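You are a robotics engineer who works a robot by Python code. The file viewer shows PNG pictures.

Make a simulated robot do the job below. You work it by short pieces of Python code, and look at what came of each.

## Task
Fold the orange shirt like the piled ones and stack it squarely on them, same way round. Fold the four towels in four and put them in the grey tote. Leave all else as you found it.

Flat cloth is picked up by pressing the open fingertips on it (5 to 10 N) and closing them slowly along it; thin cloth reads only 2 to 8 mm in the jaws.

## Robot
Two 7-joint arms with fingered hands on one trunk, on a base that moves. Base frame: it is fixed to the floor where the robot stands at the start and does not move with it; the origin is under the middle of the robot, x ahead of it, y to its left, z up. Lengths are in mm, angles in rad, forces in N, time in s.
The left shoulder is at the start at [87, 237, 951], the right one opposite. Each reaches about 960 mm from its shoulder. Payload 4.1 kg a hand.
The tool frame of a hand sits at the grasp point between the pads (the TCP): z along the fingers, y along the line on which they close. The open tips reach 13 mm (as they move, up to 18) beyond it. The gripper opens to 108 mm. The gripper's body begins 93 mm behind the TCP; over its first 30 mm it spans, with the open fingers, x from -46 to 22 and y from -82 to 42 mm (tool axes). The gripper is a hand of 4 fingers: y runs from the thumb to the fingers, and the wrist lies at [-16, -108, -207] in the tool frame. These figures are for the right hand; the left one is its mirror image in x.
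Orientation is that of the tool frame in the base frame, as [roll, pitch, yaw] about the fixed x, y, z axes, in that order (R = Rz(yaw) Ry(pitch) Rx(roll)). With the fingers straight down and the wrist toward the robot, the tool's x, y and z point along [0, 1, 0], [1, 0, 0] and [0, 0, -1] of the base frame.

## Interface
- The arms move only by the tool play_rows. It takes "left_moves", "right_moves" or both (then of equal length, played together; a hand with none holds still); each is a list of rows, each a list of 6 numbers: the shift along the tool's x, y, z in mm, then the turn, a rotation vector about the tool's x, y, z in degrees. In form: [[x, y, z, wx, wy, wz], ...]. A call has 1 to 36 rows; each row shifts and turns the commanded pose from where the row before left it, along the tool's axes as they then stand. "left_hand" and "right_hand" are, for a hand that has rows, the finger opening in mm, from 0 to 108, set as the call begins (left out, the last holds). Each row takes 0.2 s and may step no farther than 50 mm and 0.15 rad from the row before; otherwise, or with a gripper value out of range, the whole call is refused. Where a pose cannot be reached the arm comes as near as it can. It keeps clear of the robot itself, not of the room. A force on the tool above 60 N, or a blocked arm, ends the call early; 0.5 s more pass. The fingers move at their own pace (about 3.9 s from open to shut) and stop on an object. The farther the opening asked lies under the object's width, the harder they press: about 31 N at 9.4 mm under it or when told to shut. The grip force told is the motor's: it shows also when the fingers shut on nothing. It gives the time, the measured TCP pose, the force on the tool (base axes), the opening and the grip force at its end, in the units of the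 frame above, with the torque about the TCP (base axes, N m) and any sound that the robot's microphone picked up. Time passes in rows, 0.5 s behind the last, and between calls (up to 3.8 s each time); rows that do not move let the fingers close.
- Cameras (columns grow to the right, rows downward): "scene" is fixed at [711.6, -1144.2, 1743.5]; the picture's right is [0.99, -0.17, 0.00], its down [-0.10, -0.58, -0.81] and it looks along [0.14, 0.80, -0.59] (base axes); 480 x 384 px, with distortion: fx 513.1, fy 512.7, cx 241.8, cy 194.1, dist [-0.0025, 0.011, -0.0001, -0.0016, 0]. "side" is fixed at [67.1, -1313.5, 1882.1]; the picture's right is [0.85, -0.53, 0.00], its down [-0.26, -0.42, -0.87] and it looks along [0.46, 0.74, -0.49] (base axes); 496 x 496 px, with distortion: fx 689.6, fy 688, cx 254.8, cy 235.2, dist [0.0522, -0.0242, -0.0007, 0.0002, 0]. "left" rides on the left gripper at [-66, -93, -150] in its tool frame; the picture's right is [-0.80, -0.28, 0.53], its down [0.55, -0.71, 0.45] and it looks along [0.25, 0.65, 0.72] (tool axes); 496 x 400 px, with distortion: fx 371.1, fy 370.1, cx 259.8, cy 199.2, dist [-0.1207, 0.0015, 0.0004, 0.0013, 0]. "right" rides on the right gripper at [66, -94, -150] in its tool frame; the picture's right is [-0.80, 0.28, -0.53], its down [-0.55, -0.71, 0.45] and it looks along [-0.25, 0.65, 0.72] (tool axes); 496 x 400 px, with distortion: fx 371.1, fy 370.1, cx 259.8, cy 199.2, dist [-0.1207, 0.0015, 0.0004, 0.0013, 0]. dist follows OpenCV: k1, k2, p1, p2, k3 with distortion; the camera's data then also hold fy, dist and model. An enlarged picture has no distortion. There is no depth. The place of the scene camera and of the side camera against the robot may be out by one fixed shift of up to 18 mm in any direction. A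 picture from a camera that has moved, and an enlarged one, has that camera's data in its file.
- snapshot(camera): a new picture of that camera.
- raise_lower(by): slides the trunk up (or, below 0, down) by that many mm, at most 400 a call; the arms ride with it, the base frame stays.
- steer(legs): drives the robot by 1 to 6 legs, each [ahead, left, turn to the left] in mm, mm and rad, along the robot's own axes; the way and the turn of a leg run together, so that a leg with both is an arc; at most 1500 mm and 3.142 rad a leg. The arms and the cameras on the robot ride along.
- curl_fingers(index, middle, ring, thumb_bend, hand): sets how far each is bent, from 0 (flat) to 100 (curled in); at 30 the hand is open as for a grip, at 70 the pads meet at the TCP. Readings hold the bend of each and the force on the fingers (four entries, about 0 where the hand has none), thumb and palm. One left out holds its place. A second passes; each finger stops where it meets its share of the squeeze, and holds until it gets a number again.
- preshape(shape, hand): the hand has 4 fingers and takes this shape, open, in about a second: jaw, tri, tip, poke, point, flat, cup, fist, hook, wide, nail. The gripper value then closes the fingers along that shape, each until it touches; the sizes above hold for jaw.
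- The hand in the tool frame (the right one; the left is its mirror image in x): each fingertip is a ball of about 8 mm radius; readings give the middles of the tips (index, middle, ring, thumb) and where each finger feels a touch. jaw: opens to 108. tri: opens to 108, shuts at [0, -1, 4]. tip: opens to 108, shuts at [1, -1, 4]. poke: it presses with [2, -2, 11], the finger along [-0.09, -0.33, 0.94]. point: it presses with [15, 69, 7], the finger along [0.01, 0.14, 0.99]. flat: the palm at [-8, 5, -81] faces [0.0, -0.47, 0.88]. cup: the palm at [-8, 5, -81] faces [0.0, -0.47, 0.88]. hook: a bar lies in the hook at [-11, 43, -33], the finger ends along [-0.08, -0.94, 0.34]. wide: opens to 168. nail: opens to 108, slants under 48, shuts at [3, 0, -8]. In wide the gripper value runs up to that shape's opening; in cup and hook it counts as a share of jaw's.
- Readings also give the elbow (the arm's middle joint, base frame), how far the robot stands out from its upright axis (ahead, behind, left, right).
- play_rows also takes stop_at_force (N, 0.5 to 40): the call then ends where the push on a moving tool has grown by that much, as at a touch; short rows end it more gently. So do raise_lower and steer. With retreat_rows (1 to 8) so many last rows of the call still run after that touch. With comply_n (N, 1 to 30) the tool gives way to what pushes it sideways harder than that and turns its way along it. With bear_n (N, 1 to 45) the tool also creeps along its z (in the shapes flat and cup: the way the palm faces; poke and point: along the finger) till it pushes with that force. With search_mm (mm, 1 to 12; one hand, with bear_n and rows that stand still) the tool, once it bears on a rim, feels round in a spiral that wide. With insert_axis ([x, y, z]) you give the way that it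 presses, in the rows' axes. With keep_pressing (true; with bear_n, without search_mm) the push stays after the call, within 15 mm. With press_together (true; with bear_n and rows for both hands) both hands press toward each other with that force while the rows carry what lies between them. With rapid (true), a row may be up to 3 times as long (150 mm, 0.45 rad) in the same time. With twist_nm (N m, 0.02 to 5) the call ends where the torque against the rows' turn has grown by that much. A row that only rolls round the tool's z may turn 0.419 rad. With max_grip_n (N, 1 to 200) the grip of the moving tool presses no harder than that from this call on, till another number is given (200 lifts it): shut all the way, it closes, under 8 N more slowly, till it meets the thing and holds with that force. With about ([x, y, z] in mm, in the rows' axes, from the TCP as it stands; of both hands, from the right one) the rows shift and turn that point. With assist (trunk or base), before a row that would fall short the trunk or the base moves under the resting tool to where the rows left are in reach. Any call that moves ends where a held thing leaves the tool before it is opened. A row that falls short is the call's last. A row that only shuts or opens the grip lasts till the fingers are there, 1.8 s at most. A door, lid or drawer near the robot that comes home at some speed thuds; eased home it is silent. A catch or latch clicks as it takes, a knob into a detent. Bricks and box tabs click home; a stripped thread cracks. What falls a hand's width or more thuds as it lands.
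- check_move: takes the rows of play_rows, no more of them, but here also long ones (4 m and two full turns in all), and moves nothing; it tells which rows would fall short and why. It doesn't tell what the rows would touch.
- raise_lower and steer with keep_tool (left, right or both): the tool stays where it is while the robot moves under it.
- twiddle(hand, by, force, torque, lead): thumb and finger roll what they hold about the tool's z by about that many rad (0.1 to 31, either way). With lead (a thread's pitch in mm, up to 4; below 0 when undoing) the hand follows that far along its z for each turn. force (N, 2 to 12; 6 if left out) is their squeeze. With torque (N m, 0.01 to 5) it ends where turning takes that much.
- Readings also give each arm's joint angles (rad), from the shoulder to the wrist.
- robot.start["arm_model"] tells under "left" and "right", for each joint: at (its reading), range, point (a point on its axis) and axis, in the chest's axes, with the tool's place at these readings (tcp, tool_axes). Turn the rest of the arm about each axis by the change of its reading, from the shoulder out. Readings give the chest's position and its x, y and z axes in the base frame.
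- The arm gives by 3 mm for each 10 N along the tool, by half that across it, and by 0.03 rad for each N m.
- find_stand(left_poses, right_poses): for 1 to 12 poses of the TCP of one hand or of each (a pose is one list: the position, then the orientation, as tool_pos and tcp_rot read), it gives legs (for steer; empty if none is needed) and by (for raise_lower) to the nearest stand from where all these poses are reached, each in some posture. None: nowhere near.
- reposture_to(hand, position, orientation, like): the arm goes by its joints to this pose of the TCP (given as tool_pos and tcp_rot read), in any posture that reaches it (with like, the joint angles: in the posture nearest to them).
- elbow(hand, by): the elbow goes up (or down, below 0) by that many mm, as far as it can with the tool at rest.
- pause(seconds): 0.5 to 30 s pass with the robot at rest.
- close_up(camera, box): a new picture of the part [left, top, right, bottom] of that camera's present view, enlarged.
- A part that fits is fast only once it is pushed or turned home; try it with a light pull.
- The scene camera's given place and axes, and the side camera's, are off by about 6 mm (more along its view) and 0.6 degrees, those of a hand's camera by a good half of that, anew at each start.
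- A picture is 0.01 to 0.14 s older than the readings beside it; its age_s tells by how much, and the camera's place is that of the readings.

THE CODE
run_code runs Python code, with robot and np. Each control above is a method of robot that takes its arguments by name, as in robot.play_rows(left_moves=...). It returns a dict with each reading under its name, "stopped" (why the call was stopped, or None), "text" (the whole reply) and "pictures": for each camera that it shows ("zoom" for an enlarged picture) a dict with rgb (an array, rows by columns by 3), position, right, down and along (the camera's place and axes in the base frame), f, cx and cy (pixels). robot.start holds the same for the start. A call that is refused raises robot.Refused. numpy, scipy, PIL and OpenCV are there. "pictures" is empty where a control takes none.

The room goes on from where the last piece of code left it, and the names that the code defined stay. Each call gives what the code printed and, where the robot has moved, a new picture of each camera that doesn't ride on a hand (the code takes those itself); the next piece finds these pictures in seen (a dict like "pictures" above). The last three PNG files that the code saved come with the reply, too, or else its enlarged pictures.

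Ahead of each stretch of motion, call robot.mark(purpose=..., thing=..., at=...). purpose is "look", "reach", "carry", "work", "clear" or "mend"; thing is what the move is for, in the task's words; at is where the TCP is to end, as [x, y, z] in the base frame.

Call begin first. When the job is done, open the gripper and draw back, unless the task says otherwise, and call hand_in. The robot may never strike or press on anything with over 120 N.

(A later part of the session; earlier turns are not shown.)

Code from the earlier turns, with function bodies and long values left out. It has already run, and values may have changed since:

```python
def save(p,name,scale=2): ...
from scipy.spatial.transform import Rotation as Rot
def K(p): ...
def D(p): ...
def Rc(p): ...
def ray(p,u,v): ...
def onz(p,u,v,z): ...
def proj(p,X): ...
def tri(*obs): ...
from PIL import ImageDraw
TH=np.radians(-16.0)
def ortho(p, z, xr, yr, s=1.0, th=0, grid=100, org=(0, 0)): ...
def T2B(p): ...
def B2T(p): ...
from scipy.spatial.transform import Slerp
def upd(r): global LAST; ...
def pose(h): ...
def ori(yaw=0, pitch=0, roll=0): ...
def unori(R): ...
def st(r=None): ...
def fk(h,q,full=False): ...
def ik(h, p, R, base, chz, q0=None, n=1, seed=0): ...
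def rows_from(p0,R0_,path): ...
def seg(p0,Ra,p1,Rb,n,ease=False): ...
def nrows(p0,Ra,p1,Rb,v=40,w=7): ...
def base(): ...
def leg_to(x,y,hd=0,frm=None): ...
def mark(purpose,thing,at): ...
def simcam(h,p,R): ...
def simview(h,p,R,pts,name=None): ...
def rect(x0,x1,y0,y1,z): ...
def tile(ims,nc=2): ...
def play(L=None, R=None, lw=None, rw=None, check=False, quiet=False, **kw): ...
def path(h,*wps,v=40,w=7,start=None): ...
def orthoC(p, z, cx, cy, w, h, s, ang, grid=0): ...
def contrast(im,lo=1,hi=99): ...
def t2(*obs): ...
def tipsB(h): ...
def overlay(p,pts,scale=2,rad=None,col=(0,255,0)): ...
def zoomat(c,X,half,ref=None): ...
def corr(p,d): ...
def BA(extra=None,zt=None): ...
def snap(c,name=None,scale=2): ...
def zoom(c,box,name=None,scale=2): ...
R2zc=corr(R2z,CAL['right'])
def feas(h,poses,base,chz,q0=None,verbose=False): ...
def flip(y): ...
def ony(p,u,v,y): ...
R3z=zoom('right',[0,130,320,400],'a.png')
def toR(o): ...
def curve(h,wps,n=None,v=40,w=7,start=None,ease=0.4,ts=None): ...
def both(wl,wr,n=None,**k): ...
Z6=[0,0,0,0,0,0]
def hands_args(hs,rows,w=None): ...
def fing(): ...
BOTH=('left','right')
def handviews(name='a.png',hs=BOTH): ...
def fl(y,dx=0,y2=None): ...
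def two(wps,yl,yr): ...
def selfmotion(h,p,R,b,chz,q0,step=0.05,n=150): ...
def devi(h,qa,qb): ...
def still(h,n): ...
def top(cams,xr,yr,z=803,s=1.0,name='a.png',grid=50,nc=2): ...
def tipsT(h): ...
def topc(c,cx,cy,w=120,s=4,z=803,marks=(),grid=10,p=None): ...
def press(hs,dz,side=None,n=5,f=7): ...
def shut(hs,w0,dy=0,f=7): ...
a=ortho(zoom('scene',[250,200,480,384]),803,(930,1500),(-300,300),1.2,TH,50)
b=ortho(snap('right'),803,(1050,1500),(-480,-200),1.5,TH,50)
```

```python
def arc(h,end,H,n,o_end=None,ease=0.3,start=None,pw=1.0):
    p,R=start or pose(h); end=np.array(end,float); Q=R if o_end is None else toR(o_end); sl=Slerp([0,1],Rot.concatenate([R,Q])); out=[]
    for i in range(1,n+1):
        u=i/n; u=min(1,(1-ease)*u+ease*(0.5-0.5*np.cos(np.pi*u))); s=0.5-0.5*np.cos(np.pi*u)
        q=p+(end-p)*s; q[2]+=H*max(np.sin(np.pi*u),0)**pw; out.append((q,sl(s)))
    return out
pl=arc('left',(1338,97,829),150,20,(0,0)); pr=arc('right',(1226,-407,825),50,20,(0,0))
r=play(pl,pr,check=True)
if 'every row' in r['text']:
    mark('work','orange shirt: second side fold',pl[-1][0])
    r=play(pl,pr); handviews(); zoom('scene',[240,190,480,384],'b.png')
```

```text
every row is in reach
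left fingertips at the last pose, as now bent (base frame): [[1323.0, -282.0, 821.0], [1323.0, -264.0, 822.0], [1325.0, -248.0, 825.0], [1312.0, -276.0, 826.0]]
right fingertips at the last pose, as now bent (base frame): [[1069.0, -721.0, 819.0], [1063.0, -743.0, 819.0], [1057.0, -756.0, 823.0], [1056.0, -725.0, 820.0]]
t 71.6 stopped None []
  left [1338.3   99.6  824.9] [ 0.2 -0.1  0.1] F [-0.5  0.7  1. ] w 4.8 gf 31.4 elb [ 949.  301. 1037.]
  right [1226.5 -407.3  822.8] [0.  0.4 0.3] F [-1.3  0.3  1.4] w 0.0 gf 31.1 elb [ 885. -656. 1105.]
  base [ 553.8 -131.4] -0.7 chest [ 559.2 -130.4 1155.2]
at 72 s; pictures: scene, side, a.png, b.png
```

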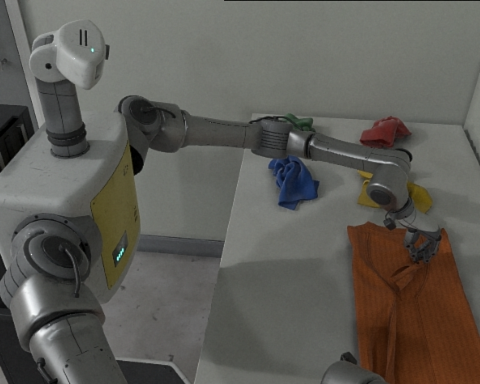

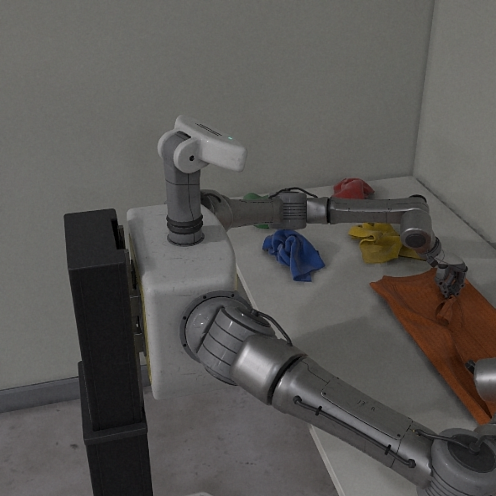

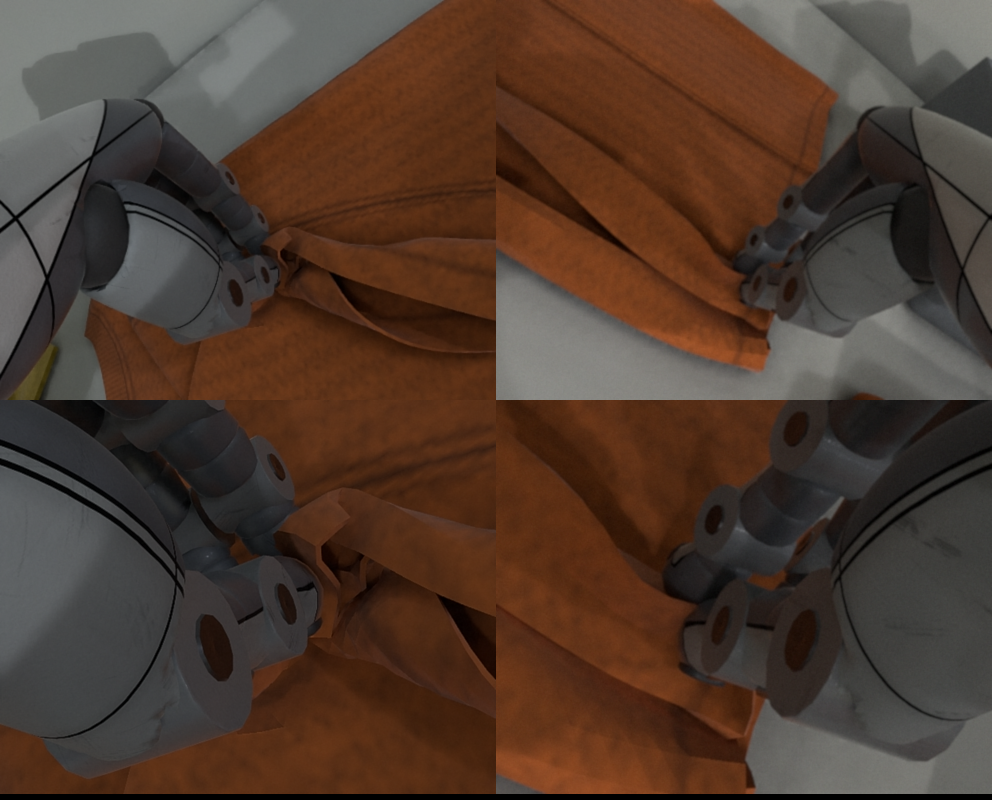

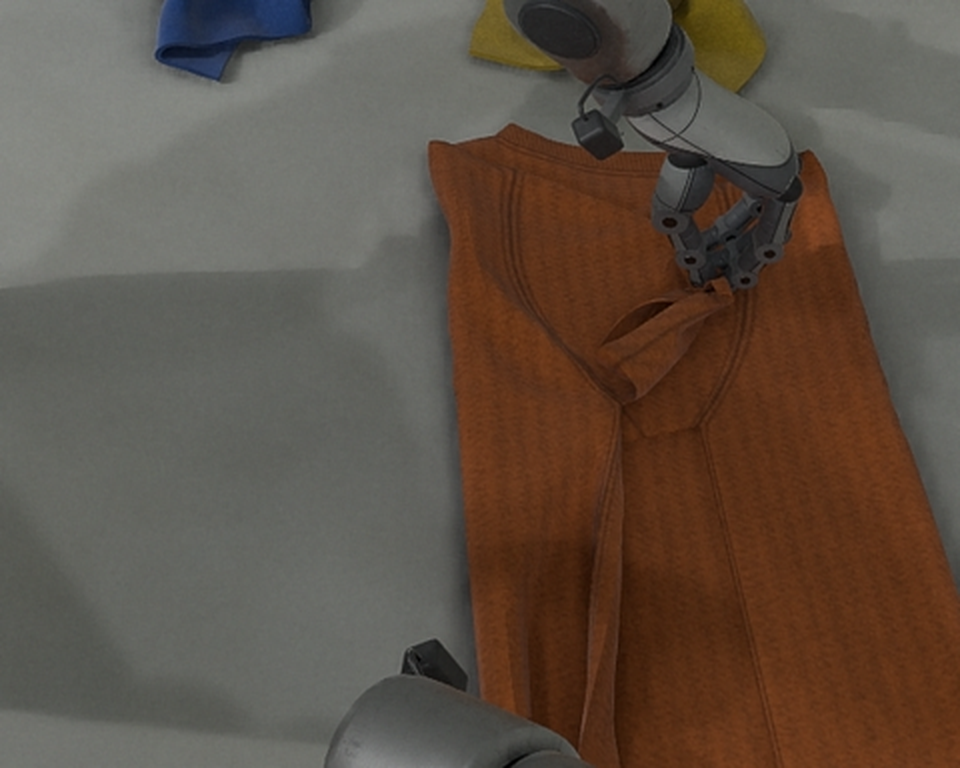

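```python
a=ortho(zoom('scene',[290,200,480,384]),808,(1100,1500),(-300,300),1.3,TH,50)
b=ortho(snap('right'),808,(1100,1500),(-480,-200),1.3,TH,50)
c=ortho(zoom('side',[340,250,496,440]),808,(1100,1500),(-300,300),1.3,TH,50)
tile([a,b,c]).save('a.png')
```

```text
at 72 s; pictures: a.png
```

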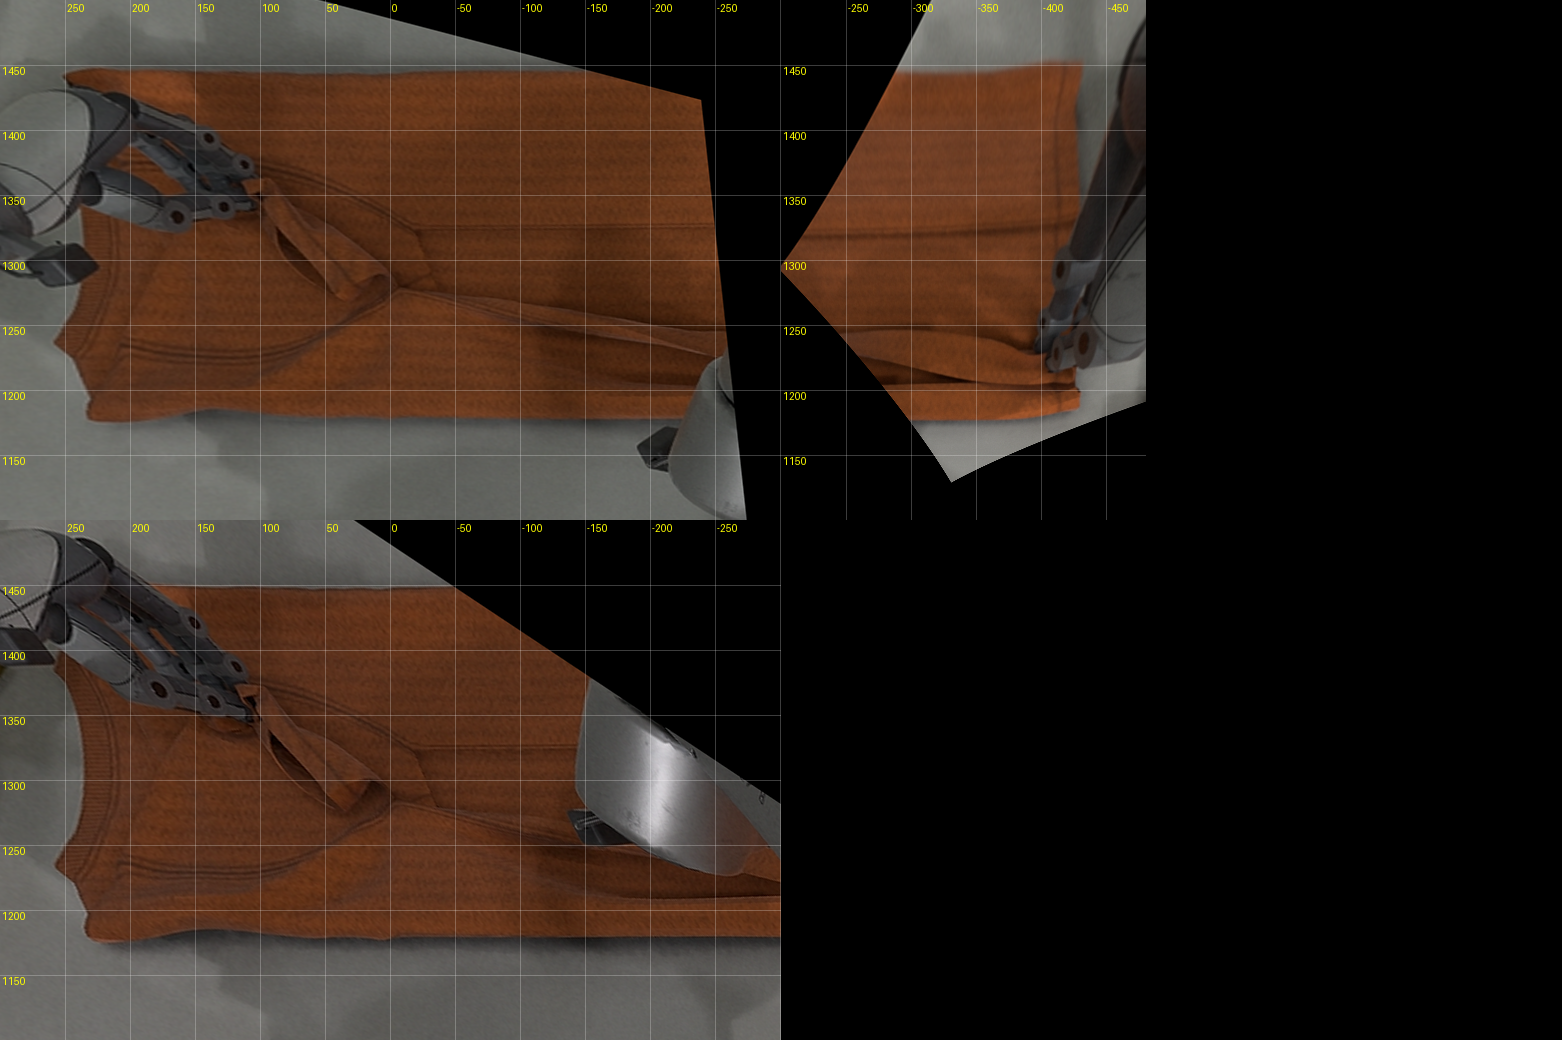

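```python
mark('clear','orange shirt',[1330,150,930])
pl=curve('left',[((1355,99,828),(0,5)),((1400,97,832),(0,12)),((1418,100,850),(0,12)),((1370,140,920),(0,5)),((1270,200,950),(0,0))],n=16,ts=[0,.22,.5,.62,.8,1],ease=0)
pr=curve('right',[((1243,-407,825),(0,5)),((1290,-407,828),(0,12)),((1310,-407,845),(0,12)),((1290,-407,910),(0,5)),((1230,-407,950),(0,0))],n=16,ts=[0,.22,.5,.62,.8,1],ease=0)
r=play(pl,pr,check=True)
if 'every row' in r['text']:
    r=play(still('left',1)+pl,still('right',1)+pr,lw=36,rw=36); handviews(); zoom('scene',[240,190,480,384],'b.png')
```

```text
every row is in reach
left fingertips at the last pose, as now bent (base frame): [[1286.0, -167.0, 945.0], [1285.0, -149.0, 947.0], [1286.0, -133.0, 950.0], [1274.0, -161.0, 951.0]]
right fingertips at the last pose, as now bent (base frame): [[1073.0, -720.0, 946.0], [1066.0, -743.0, 947.0], [1060.0, -755.0, 950.0], [1061.0, -726.0, 947.0]]
t 76.8 stopped None []
  left [1267.9  200.3  950.8] [0.2 0.  0.3] F [0.2 0.6 0.7] w 36.3 gf 0.1 elb [ 884.  400. 1104.]
  right [1228.6 -406.6  950.8] [-0.3 -0.2 -0.2] F [-0.9  0.  -0.3] w 36.6 gf 0.0 elb [ 887. -662. 1170.]
  base [ 553.8 -131.4] -0.7 chest [ 559.1 -129.9 1154.6]
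at 77 s; pictures: scene, side, a.png, b.png
```

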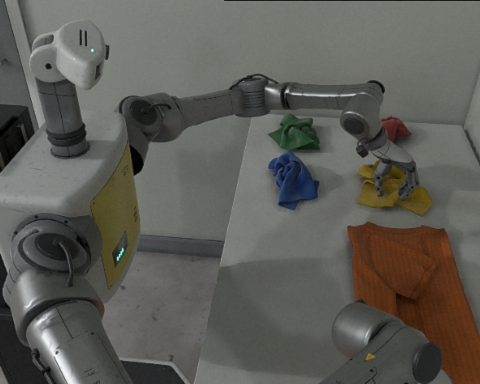

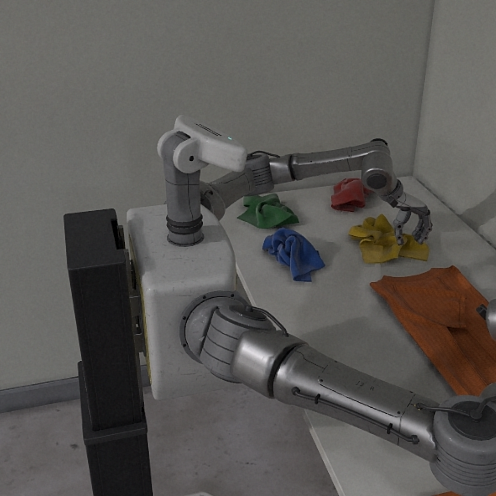

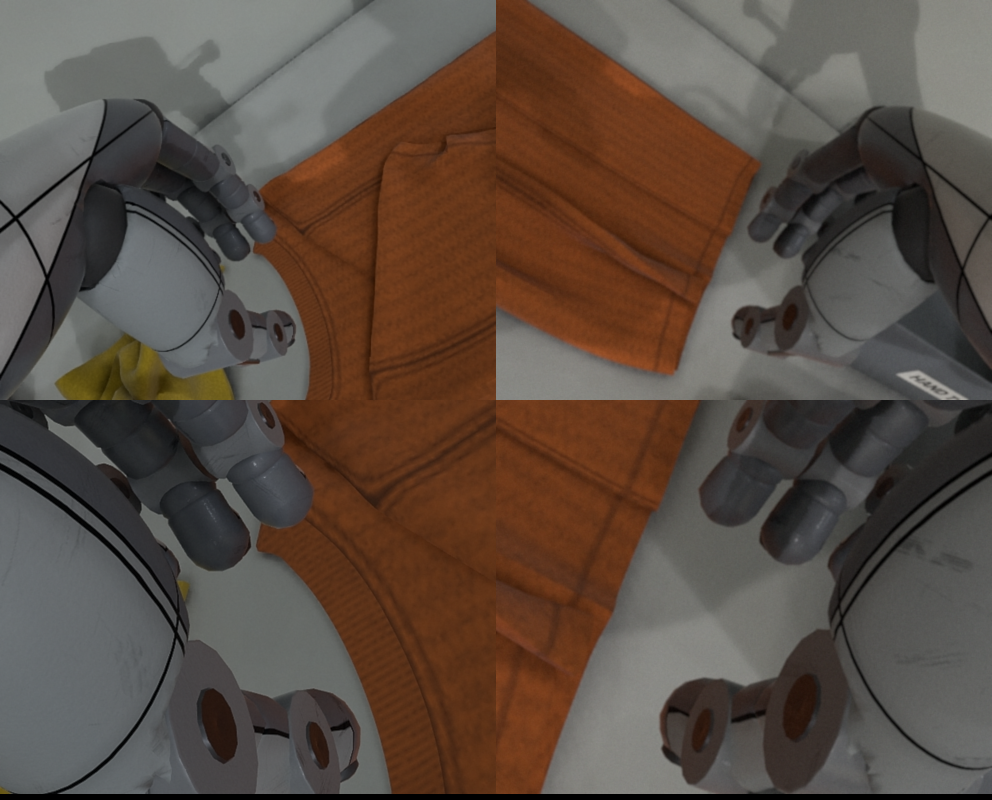

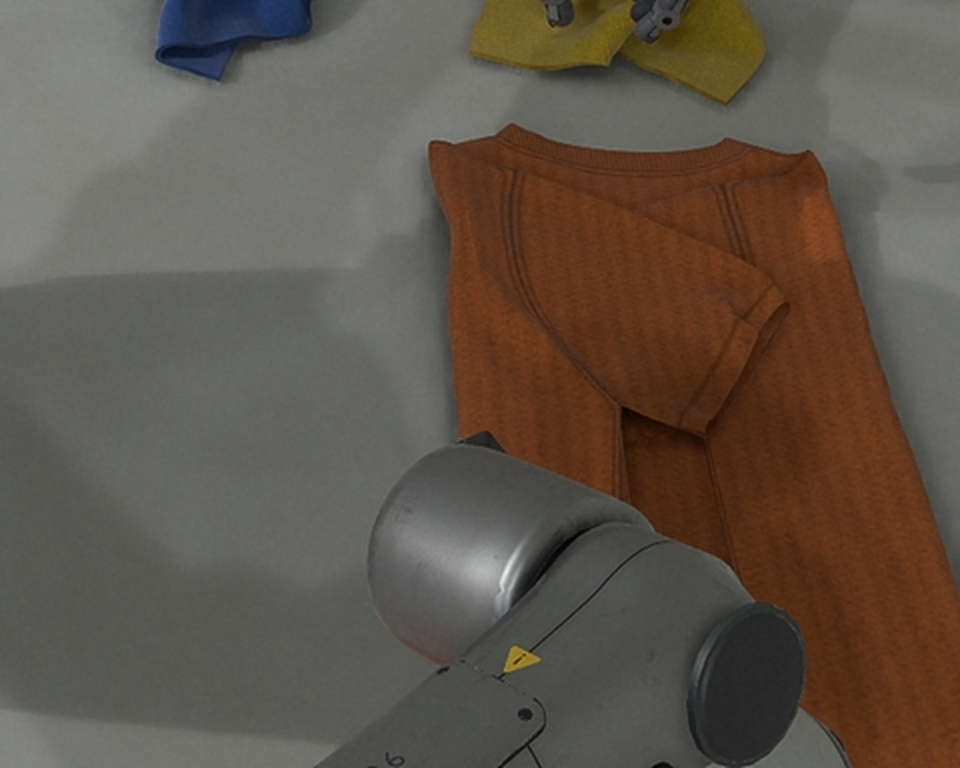

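```python
a=ortho(zoom('scene',[290,200,480,384]),808,(1100,1500),(-100,300),1.5,TH,50)
b=ortho(snap('right'),808,(1100,1500),(-480,-100),1.5,TH,50)
c=ortho(snap('left'),808,(1100,1500),(-100,300),1.5,TH,50)
tile([a,b,c]).save('a.png')
zoom('right',[0,130,280,400],'b.png')
```

```text
at 77 s; pictures: a.png, b.png
```

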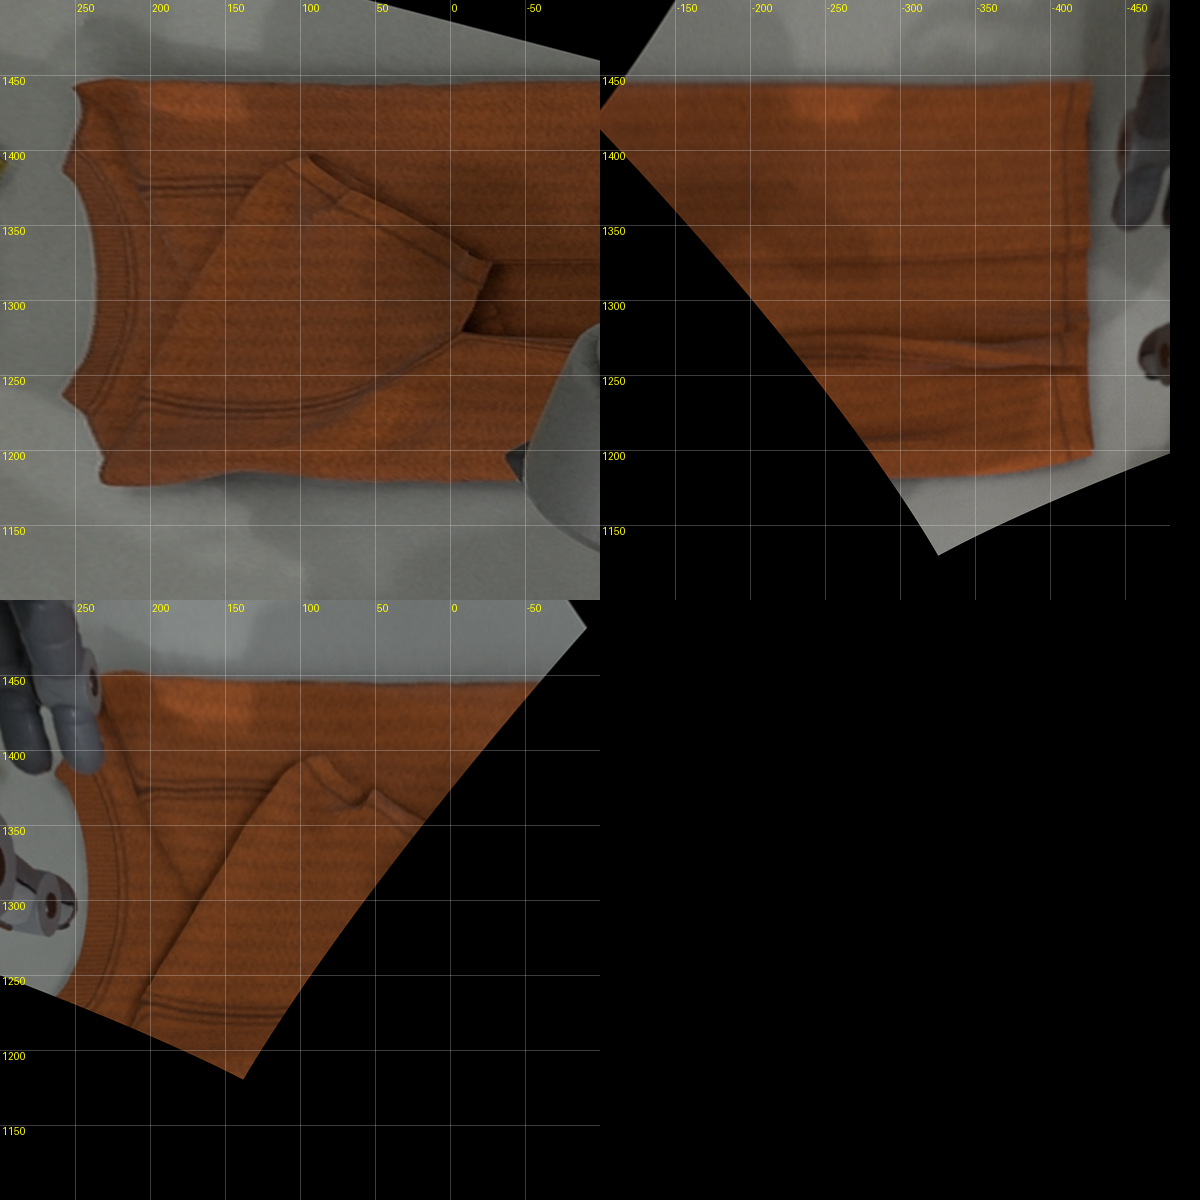

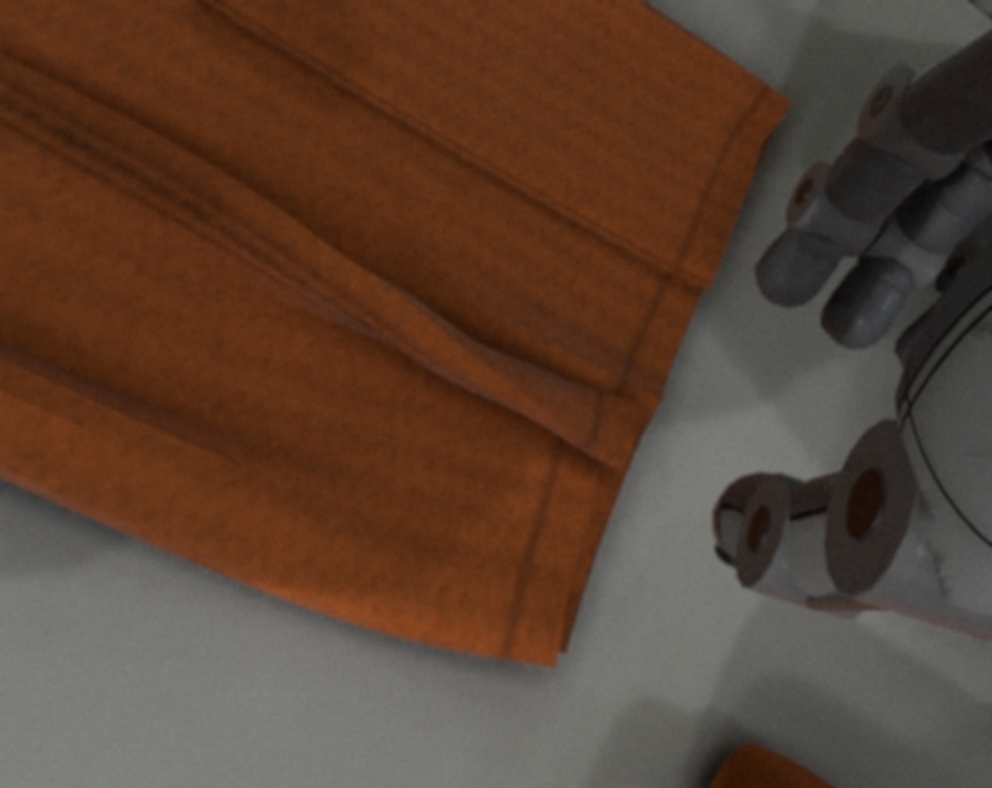

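```python
a=ortho(R2zc,827,(880,1240),(-880,-450),1.6,TH,20);b=ortho(R3z,827,(880,1240),(-880,-450),1.6,TH,20); tile([a,b]).save('a.png')
for yaw in (0,-15,-30):
    pl=path('left',((1221,135,822),(yaw,0)),((961,135,822),(yaw,0)));pr=path('right',((1222,-305,822),(0,0)),((962,-305,822),(0,0)))
    print(yaw); play(pl,pr,check=True)
```

```text
0
every row is in reach
left fingertips at the last pose, as now bent (base frame): [[984.0, -152.0, 818.0], [989.0, -133.0, 818.0], [994.0, -117.0, 822.0], [936.0, -127.0, 819.0]]
right fingertips at the last pose, as now bent (base frame): [[869.0, -558.0, 817.0], [864.0, -575.0, 817.0], [860.0, -594.0, 820.0], [815.0, -554.0, 818.0]]
-15
every row is in reach
left fingertips at the last pose, as now bent (base frame): [[979.0, -157.0, 818.0], [988.0, -140.0, 818.0], [998.0, -126.0, 822.0], [939.0, -120.0, 819.0]]
right fingertips at the last pose, as now bent (base frame): [[869.0, -558.0, 817.0], [864.0, -575.0, 817.0], [860.0, -594.0, 820.0], [815.0, -554.0, 818.0]]
-30
every row is in reach
left fingertips at the last pose, as now bent (base frame): [[973.0, -161.0, 818.0], [986.0, -147.0, 818.0], [999.0, -136.0, 822.0], [944.0, -115.0, 819.0]]
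right fingertips at the last pose, as now bent (base frame): [[869.0, -558.0, 817.0], [864.0, -575.0, 817.0], [860.0, -594.0, 820.0], [815.0, -554.0, 818.0]]
at 77 s; pictures: scene, side, a.png
```

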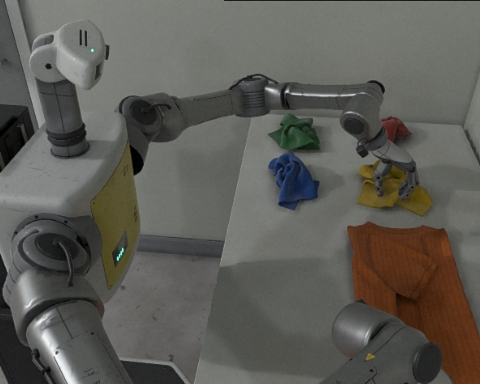

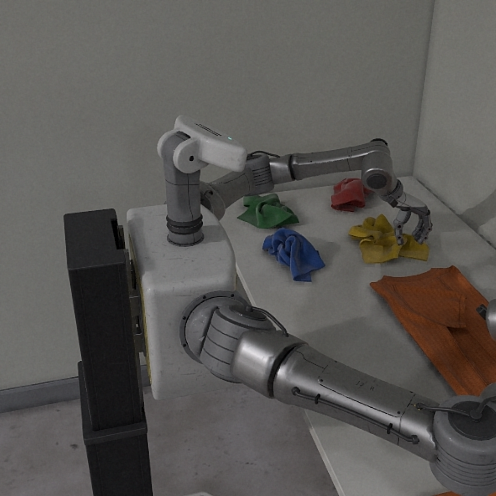

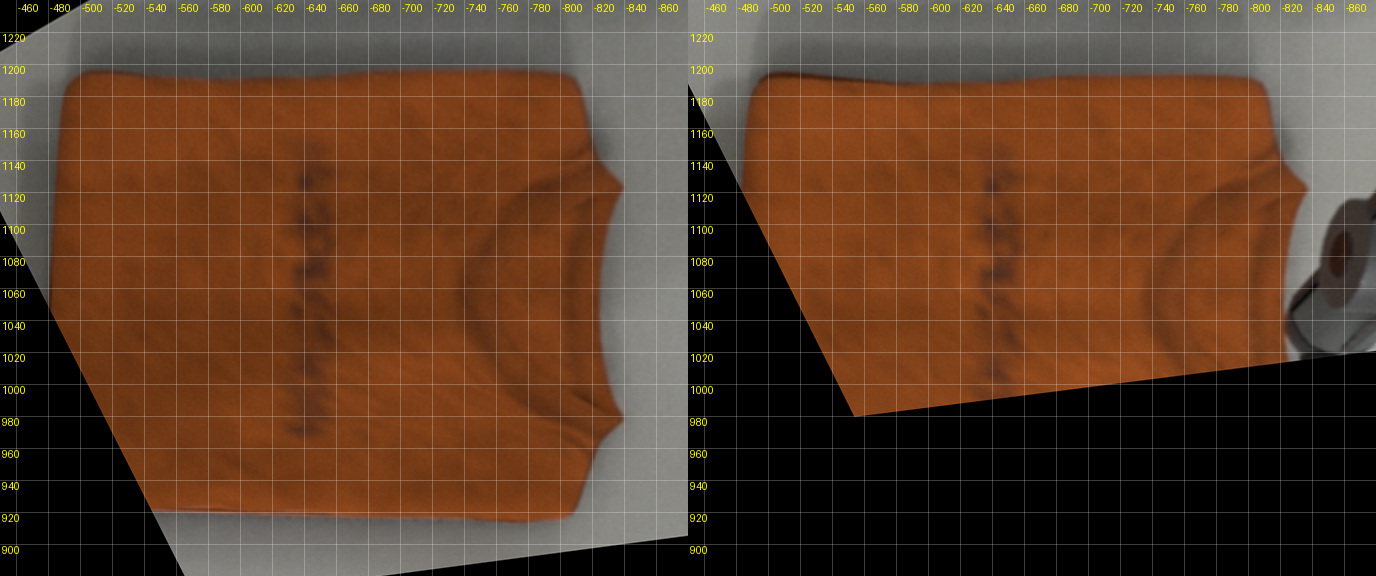

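```python
mark('reach','orange shirt',[1222,135,820])
pl,pr=both([((1224,135,836),(-10,0))],[((1222,-305,836),(0,0))])
play(pl,pr,quiet=True)
press(BOTH,12,n=6,f=4)
mark('carry','orange shirt: slide into line with the pile',[964,135,820])
p,R=pose('left');q,Q=pose('right')
pl,pr=both([(p+[-258,0,0],None)],[(q+[-258,0,0],None)],n=14,ease=0.6)
r=play(pl,pr,bear_n=4); handviews(); zoom('scene',[200,190,440,384],'b.png')
```

```text
t 80.9 stopped None []
  left [1225.3  134.4  818.1] [-10.2   0.1  -0.2] F [0.  0.2 4.7] w 36.3 gf 0.1 elb [ 867.  390. 1034.]
  right [1222.4 -305.7  824.3] [ 0.2  0.1 -0.1] F [-1.1  0.3  1. ] w 36.6 gf 0.1 elb [ 937. -601. 1095.]
  base [ 553.8 -131.4] -0.7 chest [ 558.3 -129.8 1155.5]
t 84.2 stopped None []
  left [967.7 134.2 817.7] [-10.2   0.2  -0.2] F [ 1.1 -0.6  2.7] w 37.7 gf 8.1 elb [ 732.  472. 1083.]
  right [ 964.7 -305.1  815.8] [ 0.2  0.5 -0.1] F [0.9 1.3 3.8] w 35.5 gf 0.0 elb [ 880. -652. 1070.]
  base [ 553.8 -131.4] -0.7 chest [ 556.7 -129.5 1155.5]
at 85 s; pictures: scene, side, a.png, b.png
```

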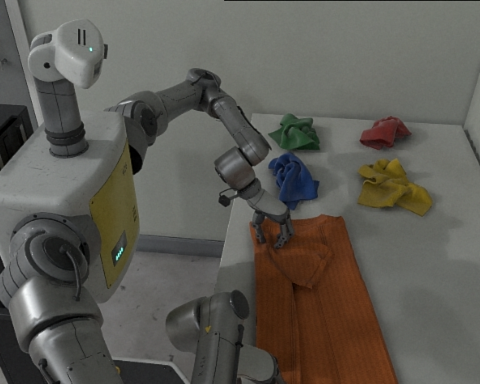

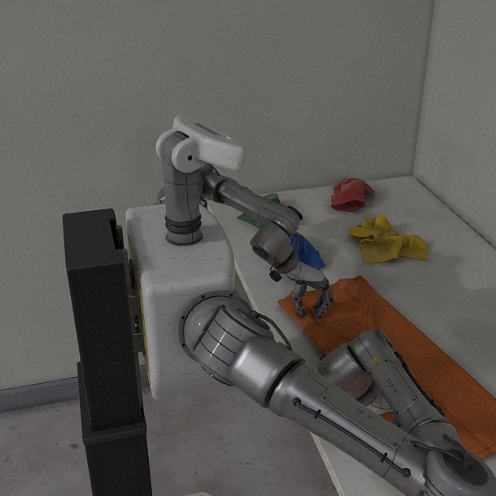

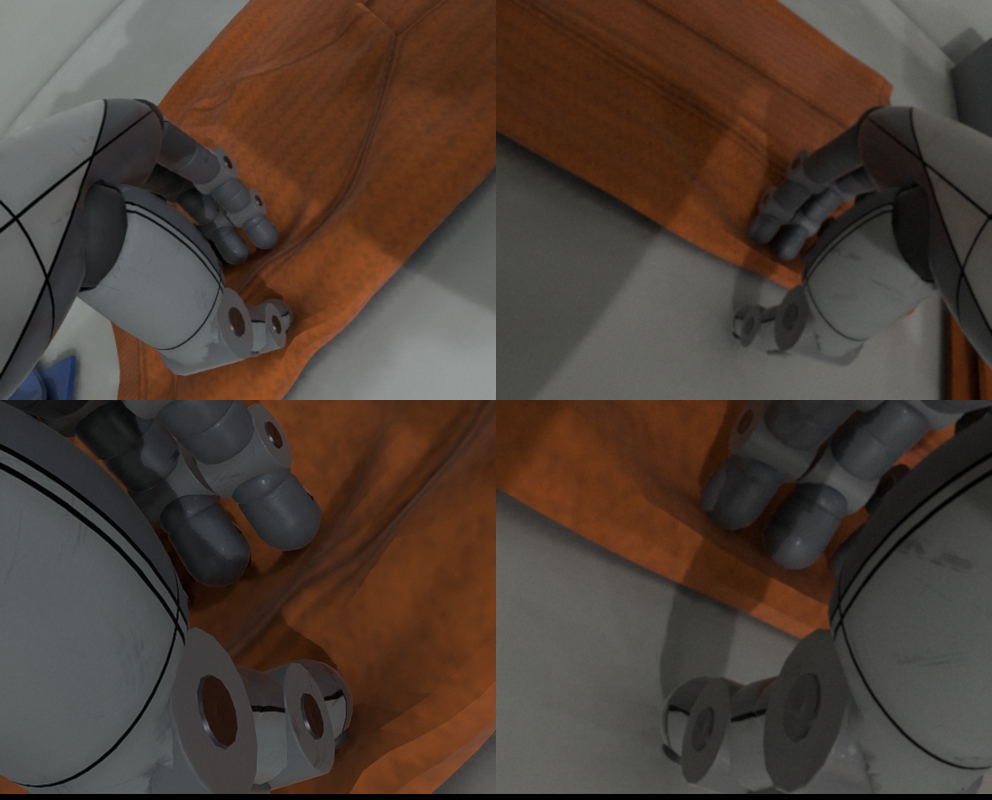

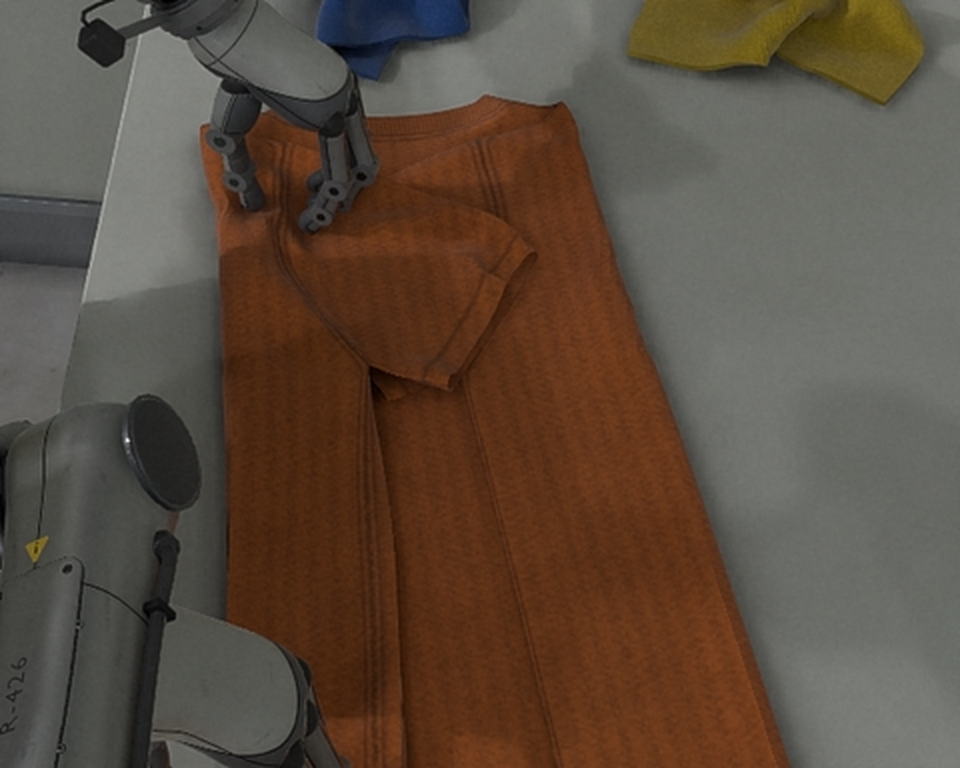

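```python
a=ortho(zoom('scene',[220,190,460,384]),808,(850,1350),(-480,320),1.2,TH,50)
b=ortho(snap('right'),808,(850,1350),(-480,320),1.2,TH,50)
c=ortho(zoom('side',[260,260,496,496]),808,(850,1350),(-480,320),1.2,TH,50)
tile([a,b,c],1).save('a.png')
```

```text
at 85 s; pictures: a.png
```

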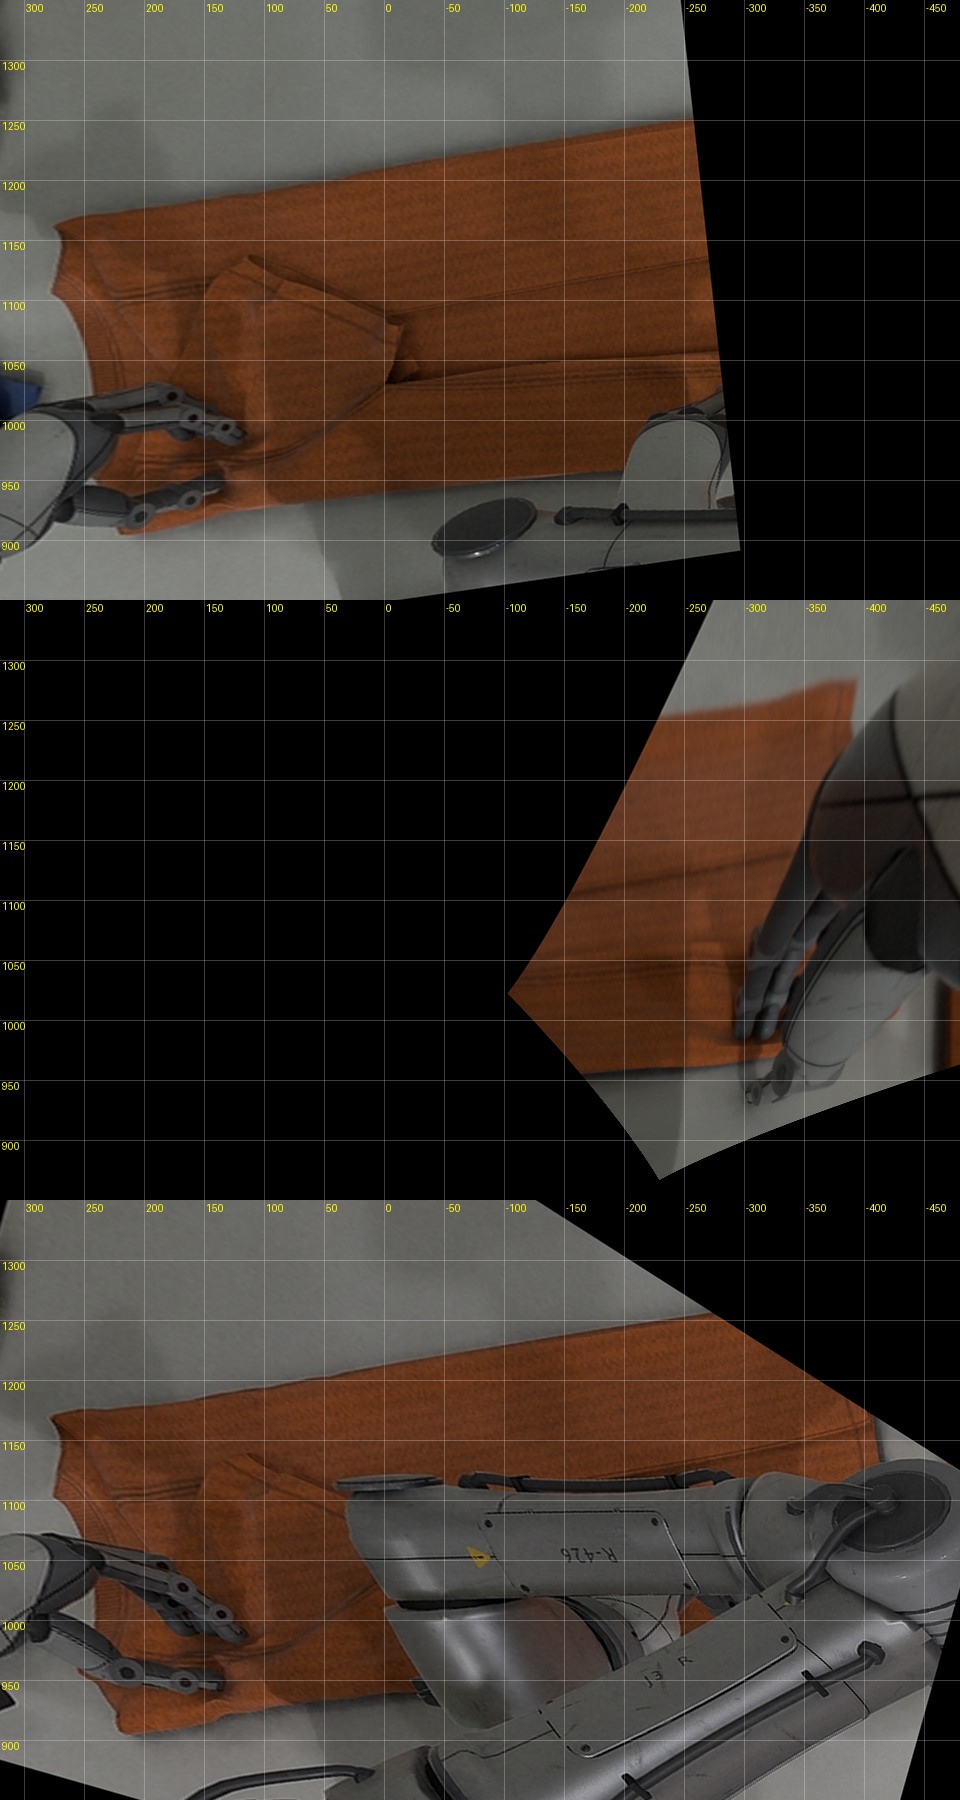

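```python
p,R=pose('left');q,Q=pose('right'); Rz=Rot.from_euler('z',-7.6,degrees=True)
q2=p+Rz.apply(q-p); print(q2)
pl,pr=both([(p,Rz*R)],[(q2+[0,3,0],Rz*Q)],n=7,ease=0.6)
pl=still('left',3)+pl; pr=still('right',3)+pr
r=play(pl,pr,check=True)
if 'every row' in r['text']:
    mark('mend','orange shirt: square the strip',q2)
    r=play(pl,pr,bear_n=6)
    a=ortho(zoom('scene',[220,190,460,384]),808,(850,1300),(-480,320),1.2,TH,50)
    b=ortho(snap('right'),808,(850,1300),(-480,320),1.2,TH,50)
    tile([a,b],1).save('a.png')
```

```text
[ 906.59180346 -300.86186887  815.8       ]
right hand would fall short: row 5, 6, 7, 8, 9 (row 5: joint 4 at its end (1 is at the shoulder); short by 7.0 mm and 0.017 rad; the last pose is in reach with the trunk moved by 50.0 mm; with assist the robot looks for a place from which the rows are in reach)
left fingertips at the last pose, as now bent (base frame): [[978.0, -156.0, 812.0], [989.0, -141.0, 813.0], [995.0, -124.0, 816.0], [949.0, -125.0, 813.0]]
right fingertips at the last pose, as now bent (base frame): [[816.0, -538.0, 810.0], [809.0, -555.0, 810.0], [803.0, -572.0, 813.0], [765.0, -527.0, 811.0]]
at 85 s; pictures: scene, side
```

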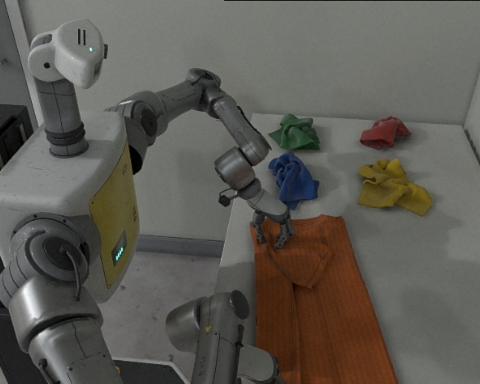

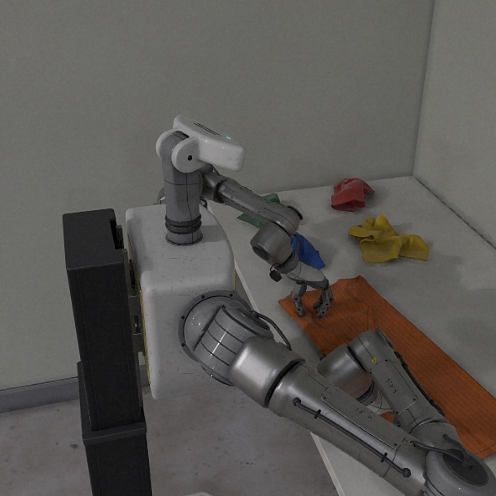

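```python
pl,pr=both([(p,Rz*R)],[(q2+[1,3,6],(-7.6,-15))],n=7,ease=0.6)
pl=still('left',3)+pl; pr=still('right',3)+pr
r=play(pl,pr,check=True)
if 'every row' in r['text']:
    mark('mend','orange shirt: square the strip',q2)
    r=play(pl,pr,bear_n=6)
    a=ortho(zoom('scene',[220,190,460,384]),808,(850,1300),(-480,320),1.2,TH,50)
    b=ortho(snap('right'),808,(850,1300),(-480,320),1.2,TH,50)
    tile([a,b],1).save('a.png')
```

```text
every row is in reach
left fingertips at the last pose, as now bent (base frame): [[978.0, -156.0, 812.0], [989.0, -141.0, 813.0], [995.0, -124.0, 816.0], [949.0, -125.0, 813.0]]
right fingertips at the last pose, as now bent (base frame): [[815.0, -538.0, 809.0], [808.0, -554.0, 809.0], [803.0, -572.0, 812.0], [766.0, -528.0, 824.0]]
t 87.8 stopped None []
  left [967.4 134.6 817. ] [-17.7   0.4  -0.1] F [ 1.2 -0.8  4.6] w 27.8 gf 0.6 elb [ 726.  477. 1101.]
  right [ 908.4 -298.5  822.7] [ -7.6 -15.    0.1] F [1.  0.5 2.9] w 35.5 gf 0.0 elb [ 891. -639. 1063.]
  base [ 553.8 -131.4] -0.7 chest [ 556.7 -129.5 1155.5]
at 88 s; pictures: scene, side, a.png
```

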